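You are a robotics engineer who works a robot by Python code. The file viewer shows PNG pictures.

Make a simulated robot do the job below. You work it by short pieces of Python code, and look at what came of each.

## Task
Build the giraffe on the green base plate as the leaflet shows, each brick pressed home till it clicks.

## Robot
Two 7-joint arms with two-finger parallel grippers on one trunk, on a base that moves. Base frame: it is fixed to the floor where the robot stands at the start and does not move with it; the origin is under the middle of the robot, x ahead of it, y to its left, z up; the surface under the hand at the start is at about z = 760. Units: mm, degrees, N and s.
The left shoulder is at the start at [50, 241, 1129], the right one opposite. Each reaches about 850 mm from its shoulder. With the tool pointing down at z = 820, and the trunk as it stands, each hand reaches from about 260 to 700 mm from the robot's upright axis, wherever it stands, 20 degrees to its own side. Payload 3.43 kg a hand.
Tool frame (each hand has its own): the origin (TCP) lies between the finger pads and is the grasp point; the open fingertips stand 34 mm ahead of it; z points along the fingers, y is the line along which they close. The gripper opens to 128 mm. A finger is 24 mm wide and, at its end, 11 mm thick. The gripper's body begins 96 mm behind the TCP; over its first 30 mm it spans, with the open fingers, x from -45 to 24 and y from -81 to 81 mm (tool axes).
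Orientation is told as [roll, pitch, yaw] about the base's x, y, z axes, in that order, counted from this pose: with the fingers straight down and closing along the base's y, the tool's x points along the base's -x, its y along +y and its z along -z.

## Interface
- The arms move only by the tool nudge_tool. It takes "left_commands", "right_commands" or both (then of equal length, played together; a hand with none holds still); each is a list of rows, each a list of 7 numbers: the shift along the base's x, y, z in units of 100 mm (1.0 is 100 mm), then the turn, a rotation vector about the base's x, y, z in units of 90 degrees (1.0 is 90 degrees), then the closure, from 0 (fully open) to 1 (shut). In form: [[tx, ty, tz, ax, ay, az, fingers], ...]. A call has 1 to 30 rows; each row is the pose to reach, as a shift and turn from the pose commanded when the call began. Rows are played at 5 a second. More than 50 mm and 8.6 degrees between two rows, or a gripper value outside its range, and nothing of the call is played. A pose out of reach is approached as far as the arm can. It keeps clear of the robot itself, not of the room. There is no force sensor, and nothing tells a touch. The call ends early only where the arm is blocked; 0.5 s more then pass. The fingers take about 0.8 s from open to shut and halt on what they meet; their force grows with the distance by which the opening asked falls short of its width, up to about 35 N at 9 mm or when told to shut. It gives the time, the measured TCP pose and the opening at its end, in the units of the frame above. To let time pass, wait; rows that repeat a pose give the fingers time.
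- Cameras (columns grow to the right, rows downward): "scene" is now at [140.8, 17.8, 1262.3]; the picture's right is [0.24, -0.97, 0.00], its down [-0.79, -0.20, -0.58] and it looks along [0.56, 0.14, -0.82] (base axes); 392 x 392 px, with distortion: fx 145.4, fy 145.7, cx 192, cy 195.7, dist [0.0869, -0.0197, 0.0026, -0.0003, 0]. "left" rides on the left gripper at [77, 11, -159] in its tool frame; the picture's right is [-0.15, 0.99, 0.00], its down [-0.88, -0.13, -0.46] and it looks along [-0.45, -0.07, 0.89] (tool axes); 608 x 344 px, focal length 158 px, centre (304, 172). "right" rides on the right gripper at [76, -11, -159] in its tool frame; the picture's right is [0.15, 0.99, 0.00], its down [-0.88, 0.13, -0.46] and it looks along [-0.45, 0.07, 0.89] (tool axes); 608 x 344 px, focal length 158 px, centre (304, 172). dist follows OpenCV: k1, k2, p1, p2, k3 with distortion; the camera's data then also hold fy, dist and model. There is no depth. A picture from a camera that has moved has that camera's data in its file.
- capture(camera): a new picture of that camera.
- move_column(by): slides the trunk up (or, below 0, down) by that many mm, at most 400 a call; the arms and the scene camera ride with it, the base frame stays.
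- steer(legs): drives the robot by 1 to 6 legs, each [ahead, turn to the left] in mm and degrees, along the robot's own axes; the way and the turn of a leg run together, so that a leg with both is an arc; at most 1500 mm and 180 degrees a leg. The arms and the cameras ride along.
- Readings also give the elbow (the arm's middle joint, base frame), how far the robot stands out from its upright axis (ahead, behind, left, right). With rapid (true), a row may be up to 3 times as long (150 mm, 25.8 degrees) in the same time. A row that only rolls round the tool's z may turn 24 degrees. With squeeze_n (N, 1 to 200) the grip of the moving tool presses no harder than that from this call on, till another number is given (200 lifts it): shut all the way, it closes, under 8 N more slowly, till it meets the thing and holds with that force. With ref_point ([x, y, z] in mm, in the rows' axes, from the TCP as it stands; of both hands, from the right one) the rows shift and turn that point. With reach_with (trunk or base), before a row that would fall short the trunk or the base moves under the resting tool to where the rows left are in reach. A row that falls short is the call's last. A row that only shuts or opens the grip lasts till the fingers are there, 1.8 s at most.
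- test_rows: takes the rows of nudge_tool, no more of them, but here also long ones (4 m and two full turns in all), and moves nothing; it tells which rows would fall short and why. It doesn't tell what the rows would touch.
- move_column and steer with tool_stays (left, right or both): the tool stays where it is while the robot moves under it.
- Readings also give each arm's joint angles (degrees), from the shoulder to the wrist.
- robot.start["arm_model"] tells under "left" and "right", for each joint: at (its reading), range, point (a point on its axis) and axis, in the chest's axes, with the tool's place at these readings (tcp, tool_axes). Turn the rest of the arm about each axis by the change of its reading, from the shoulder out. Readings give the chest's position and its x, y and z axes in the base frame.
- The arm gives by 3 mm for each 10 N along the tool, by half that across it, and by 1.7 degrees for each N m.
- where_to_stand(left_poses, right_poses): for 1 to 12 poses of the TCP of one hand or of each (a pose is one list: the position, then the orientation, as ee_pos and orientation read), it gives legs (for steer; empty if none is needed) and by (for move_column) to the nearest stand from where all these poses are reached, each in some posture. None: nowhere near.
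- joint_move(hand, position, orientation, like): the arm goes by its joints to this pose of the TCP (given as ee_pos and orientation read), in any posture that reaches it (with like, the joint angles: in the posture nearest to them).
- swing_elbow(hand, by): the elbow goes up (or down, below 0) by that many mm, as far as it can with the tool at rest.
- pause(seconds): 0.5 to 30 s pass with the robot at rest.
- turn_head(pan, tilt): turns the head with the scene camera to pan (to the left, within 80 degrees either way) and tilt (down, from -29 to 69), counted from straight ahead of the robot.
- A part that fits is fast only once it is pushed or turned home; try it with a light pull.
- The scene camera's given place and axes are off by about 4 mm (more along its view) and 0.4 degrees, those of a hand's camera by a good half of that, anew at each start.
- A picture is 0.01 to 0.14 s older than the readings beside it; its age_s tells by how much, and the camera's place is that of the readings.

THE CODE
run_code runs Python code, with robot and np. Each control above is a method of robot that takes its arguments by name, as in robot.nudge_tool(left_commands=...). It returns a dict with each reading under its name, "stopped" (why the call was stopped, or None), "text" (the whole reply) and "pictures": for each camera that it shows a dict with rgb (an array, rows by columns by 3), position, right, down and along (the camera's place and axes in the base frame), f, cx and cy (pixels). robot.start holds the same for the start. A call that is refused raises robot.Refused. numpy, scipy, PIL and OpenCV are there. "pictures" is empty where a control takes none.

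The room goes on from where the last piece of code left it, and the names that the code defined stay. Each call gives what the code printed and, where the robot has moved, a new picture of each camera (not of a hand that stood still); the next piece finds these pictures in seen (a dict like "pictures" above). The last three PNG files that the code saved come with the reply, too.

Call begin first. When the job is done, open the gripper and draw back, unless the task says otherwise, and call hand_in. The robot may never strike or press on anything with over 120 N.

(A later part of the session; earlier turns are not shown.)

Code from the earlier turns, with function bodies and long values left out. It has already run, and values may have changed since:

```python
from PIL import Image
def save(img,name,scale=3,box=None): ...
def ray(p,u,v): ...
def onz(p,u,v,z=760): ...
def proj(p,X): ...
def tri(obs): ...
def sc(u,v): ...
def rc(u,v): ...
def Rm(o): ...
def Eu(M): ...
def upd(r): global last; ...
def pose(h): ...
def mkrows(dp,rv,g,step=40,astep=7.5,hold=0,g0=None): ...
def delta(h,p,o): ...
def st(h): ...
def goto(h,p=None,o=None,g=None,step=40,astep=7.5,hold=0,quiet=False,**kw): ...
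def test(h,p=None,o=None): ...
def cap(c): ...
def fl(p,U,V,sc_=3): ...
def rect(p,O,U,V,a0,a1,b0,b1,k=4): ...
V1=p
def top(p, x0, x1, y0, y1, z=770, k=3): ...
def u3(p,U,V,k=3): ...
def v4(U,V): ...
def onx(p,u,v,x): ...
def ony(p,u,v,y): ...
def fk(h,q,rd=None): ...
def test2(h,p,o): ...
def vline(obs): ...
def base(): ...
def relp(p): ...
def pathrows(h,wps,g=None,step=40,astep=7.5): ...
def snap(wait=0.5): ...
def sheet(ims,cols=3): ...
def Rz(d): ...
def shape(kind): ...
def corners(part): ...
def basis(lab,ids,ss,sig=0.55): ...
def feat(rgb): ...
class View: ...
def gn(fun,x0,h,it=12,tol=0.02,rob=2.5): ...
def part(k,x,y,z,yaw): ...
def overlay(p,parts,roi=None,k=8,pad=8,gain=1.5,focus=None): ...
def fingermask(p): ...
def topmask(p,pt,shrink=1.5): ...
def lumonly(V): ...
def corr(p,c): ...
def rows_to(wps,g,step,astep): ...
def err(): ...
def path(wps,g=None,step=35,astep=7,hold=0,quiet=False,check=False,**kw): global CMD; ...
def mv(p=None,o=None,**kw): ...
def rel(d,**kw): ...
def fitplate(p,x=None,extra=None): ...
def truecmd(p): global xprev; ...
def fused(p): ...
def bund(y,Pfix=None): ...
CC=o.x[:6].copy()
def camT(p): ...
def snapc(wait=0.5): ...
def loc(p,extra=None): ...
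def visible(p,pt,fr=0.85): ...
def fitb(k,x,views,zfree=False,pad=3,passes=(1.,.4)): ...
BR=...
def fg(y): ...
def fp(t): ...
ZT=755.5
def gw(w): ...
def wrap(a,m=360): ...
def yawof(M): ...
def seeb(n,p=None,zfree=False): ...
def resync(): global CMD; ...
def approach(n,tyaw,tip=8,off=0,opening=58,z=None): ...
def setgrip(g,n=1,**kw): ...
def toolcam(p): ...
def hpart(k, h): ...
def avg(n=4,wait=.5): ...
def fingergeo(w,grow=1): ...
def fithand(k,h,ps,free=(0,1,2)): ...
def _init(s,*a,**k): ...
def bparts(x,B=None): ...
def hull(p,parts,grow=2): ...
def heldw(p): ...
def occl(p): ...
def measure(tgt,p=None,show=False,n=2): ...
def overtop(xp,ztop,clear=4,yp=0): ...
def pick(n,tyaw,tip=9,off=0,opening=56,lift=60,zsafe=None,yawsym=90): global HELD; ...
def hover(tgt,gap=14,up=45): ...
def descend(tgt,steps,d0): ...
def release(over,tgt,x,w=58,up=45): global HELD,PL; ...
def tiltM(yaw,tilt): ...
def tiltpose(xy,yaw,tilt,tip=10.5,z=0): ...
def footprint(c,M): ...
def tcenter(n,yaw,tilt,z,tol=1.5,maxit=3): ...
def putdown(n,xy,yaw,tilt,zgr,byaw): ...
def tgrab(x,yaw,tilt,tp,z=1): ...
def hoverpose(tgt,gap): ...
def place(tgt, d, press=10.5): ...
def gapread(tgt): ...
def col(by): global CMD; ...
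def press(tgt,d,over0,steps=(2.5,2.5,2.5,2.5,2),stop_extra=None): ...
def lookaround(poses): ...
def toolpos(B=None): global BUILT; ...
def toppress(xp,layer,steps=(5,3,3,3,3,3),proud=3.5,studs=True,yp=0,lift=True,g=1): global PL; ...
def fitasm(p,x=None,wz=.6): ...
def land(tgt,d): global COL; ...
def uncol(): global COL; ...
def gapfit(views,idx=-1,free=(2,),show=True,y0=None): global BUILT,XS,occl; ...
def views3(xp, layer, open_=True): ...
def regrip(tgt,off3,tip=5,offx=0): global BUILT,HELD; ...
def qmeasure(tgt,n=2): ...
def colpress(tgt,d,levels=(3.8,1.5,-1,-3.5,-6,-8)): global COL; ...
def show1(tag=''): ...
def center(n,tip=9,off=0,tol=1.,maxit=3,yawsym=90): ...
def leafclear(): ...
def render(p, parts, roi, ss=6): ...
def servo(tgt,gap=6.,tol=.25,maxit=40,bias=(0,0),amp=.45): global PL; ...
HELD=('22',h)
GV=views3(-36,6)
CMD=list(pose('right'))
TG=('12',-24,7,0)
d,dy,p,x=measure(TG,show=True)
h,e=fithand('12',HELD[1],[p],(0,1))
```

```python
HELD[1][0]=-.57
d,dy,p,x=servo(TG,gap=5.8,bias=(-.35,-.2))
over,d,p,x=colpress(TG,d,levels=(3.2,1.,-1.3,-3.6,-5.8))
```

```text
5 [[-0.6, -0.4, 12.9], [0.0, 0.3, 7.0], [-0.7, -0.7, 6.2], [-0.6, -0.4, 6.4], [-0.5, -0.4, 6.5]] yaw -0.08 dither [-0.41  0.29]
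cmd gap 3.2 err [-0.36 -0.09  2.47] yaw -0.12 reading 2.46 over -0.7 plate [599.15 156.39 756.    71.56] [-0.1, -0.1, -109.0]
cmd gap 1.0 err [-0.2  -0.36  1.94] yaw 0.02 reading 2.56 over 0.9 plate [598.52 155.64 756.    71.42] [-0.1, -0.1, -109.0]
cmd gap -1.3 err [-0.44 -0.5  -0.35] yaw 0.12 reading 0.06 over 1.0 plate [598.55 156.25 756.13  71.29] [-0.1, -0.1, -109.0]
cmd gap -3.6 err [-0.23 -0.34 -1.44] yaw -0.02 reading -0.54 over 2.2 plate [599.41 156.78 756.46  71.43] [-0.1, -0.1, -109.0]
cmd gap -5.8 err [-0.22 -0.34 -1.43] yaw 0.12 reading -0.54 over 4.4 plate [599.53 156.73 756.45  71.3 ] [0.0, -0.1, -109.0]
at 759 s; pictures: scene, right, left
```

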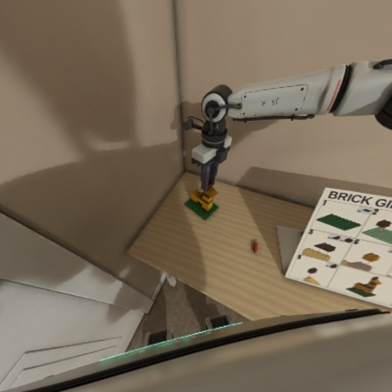

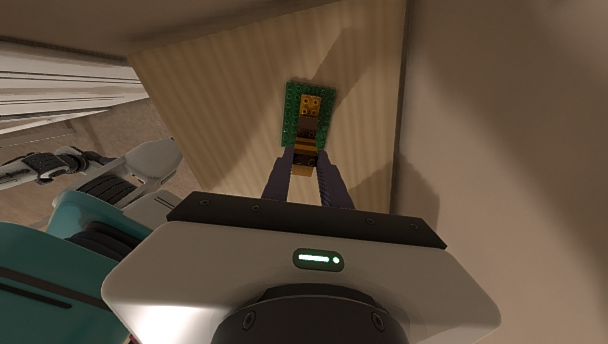

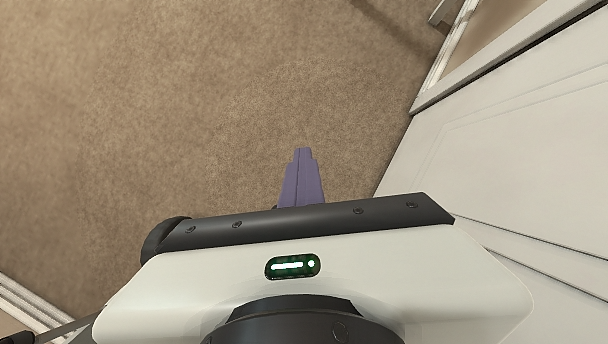

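```python
for s_ in (2.5,2.5):
    rel([0,0,-s_],quiet=True,step=3); d,dy,p,x=show1('press')
release(9.4,TG,x); uncol()
GV=views3(-24,7)
gapfit(GV); gapfit(GV,free=(0,1,2,5),show=False); print(XS); PL=np.array([XS[0],XS[1],ZT,XS[3]])
# flank view: fingers open, tool pitched toward the giraffe from the robot's side
mv([470,190,990],[0,0,-18.5],g=0,check=True,quiet=True)
c=PL[:3]+Rz(PL[3])@[-8,0,0]; M=tiltM(-18.5,40)
q=c+Rz(PL[3])@[0,95,0]; q[2]=905
print(q,footprint(q,M)); mv(q,M,check=True)
F1=avg(4); x,_=fitasm(F1); A=[part('plate',*x)]+bparts(x)
Image.fromarray(sheet([overlay(F1,A,k=7)[::-1,::-1],overlay(F1,[],focus=A,k=7,gain=1.9)[::-1,::-1]],2)).save('b.png')
```

```text
press err [-0.02 -0.32 -1.07] yaw -0.07 reading -0.64 plate [599.41 156.73 756.    71.48] [-0.1, -0.2, -109.0] r-c [-1.95 -0.76  7.7 ]
press err [ 0.2  -0.39 -1.11] yaw -0.01 reading 0.06 plate [599.1  156.34 756.23  71.44] [-0.1, -0.5, -108.9] r-c [-2.05 -0.26 10.9 ]
  single [-0.42] plate [598.1  156.39 756.    71.39]
  single [0.72] plate [599.59 156.92 755.49  71.63]
  single [-0.3] plate [599.24 156.11 755.62  71.4 ]
joint (2,) [-0.18] 0.123
joint (0, 1, 2, 5) [ 0.05 -0.24  0.08  0.31] 0.12
[598.98 156.47 755.7   71.48]
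[506.36 179.07 905.  ] (array([ 506.23,  292.73, 1121.14]), array([305.09, 110.9 , 951.18]))
cmd [506.36 179.07 905.  ] [  0.  -40.  -18.5] read-cmd [-2.56 -1.37 -1.1 ] [-0.1  -0.07 -0.06] w 128.3 t 774.8
at 775 s; pictures: scene, right, left, a.png, b.png
```

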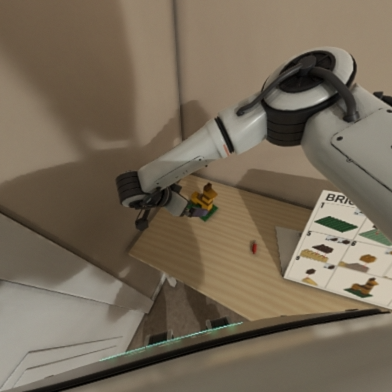

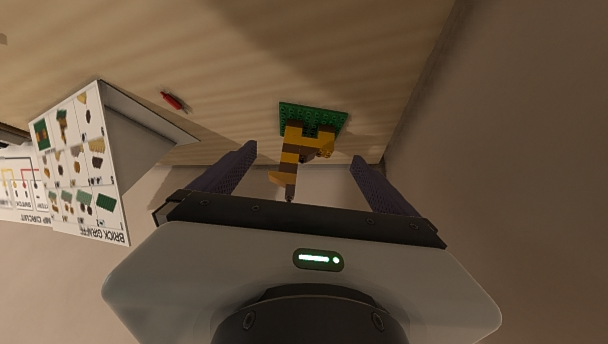

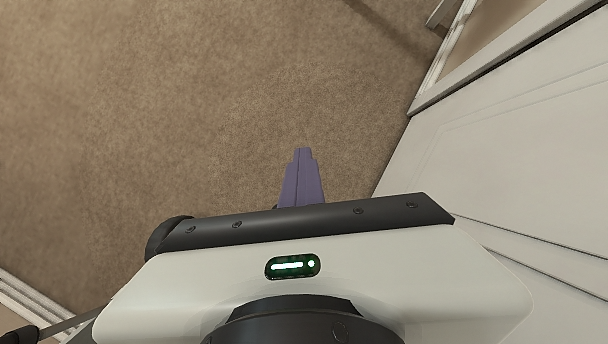

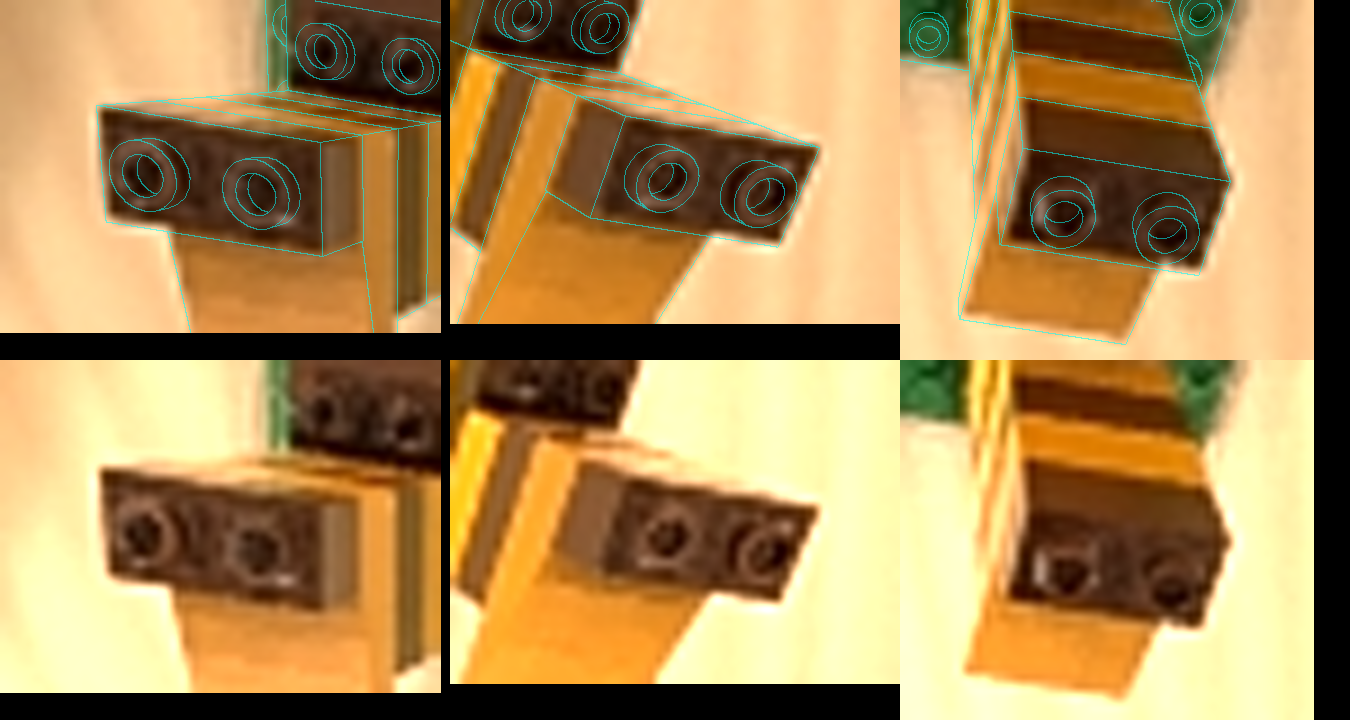

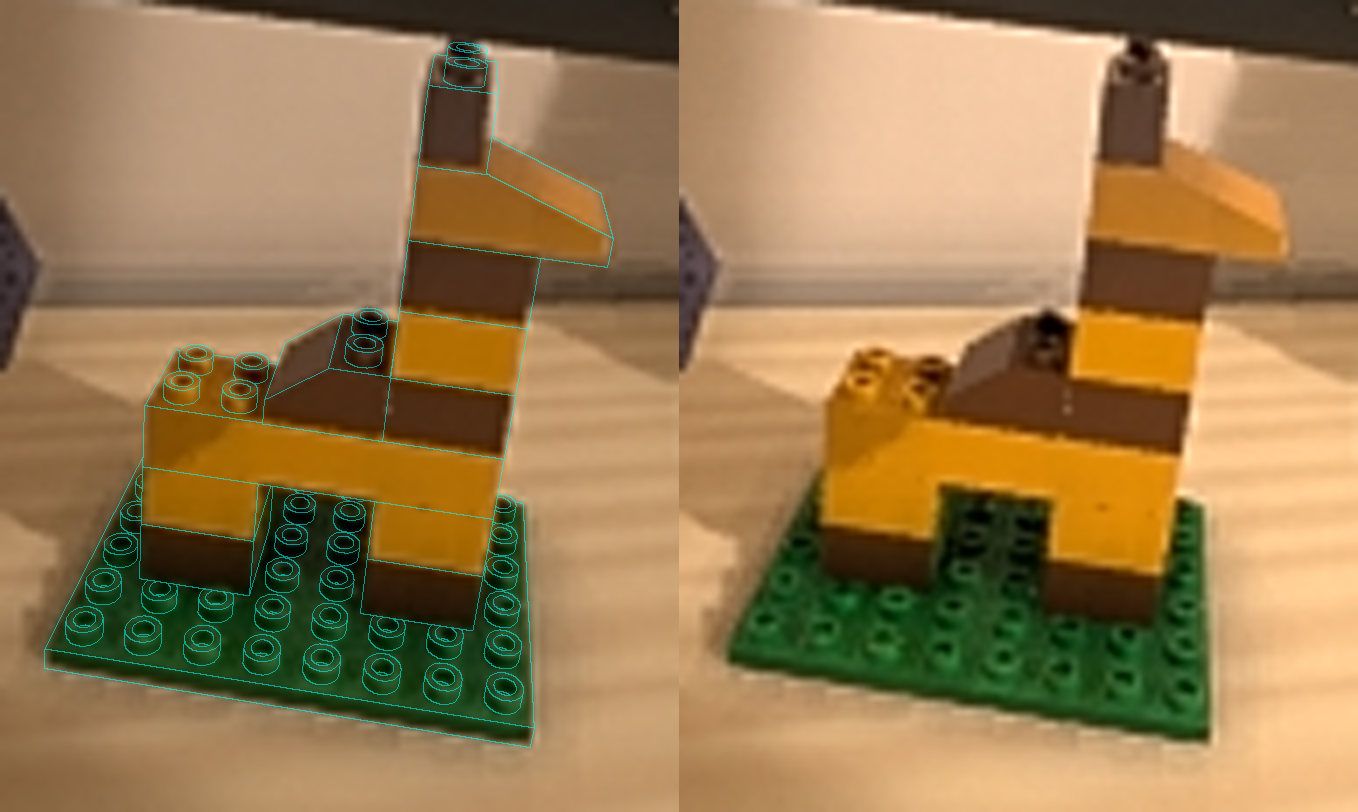

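```python
mv([470,170,990],[0,-10,-18.5],check=True,quiet=True)
mv([450,0,1010],[0,0,-10],g=0,check=True)
upd(robot.nudge_tool(left_commands=[[0,0,0,0,0,0,0]]*2)); st('left')
E=avg(2); E['rgb']=E['rgb'].astype(np.uint8)
a=top(corr(V1,CC),290,800,-420,330,762,1.2); b=top(E,290,800,-420,330,762,1.2)
Image.fromarray(sheet([a,b],2)).save('a.png')
Sn=cap('scene'); save(Sn['rgb'],'b.png',5,(120,150,392,330))
```

```text
cmd [ 450.    0. 1010.] [  0.   0. -10.] read-cmd [-1.3  0.   0.6] [ 0.33  0.14 -0.1 ] w 128.3 t 778.2
left [-283.8, 94.5, 478.5] [-0.3, 27.9, 33.7] w 128.1 q [-51.2, 21.2, -16.8, 68.5, 18.2, -40.9, 10.1] elb [-246.4, 150.3, 980.9] t 779.5
at 780 s; pictures: scene, right, left, a.png, b.png
```

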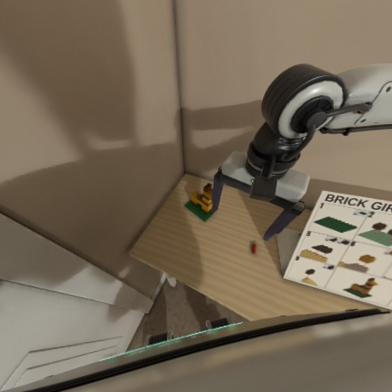

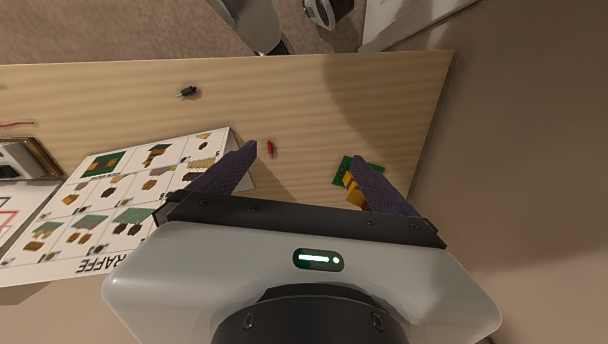

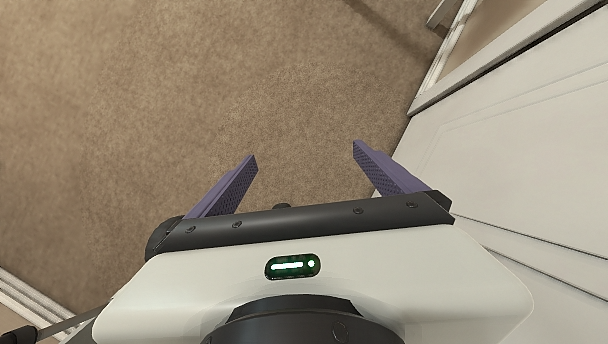

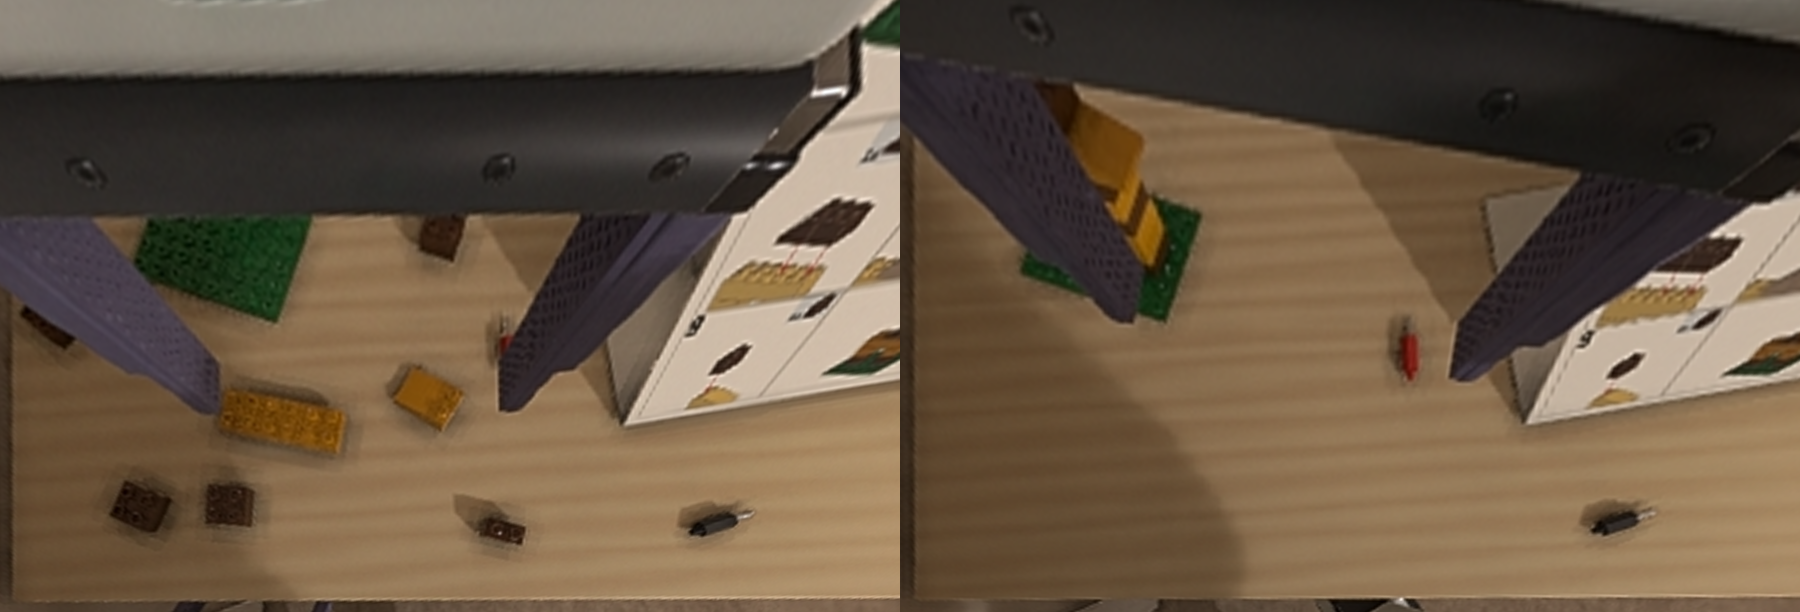

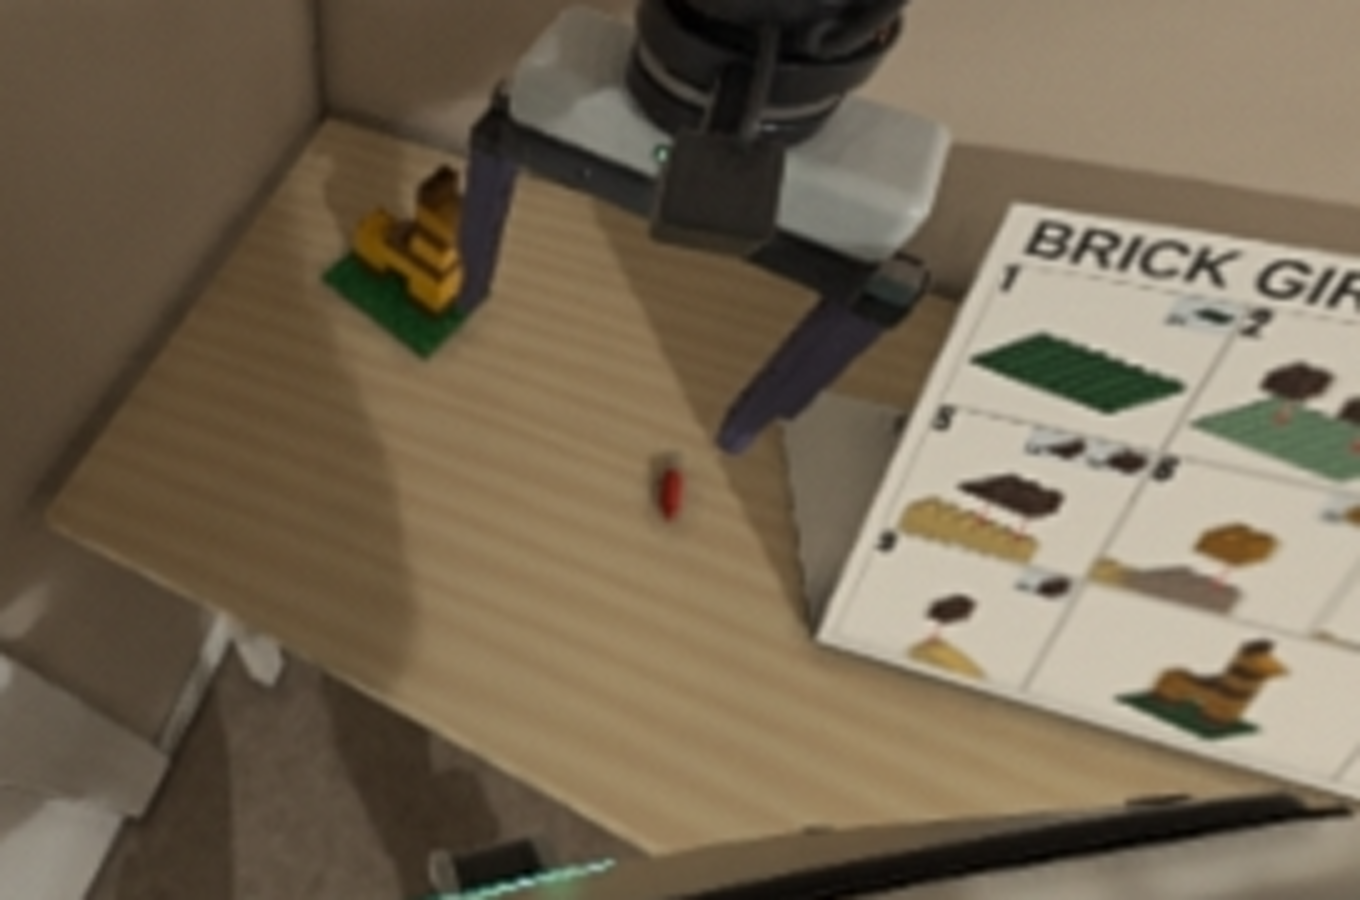

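Request:
hand_in()

```text
Handed in.
```

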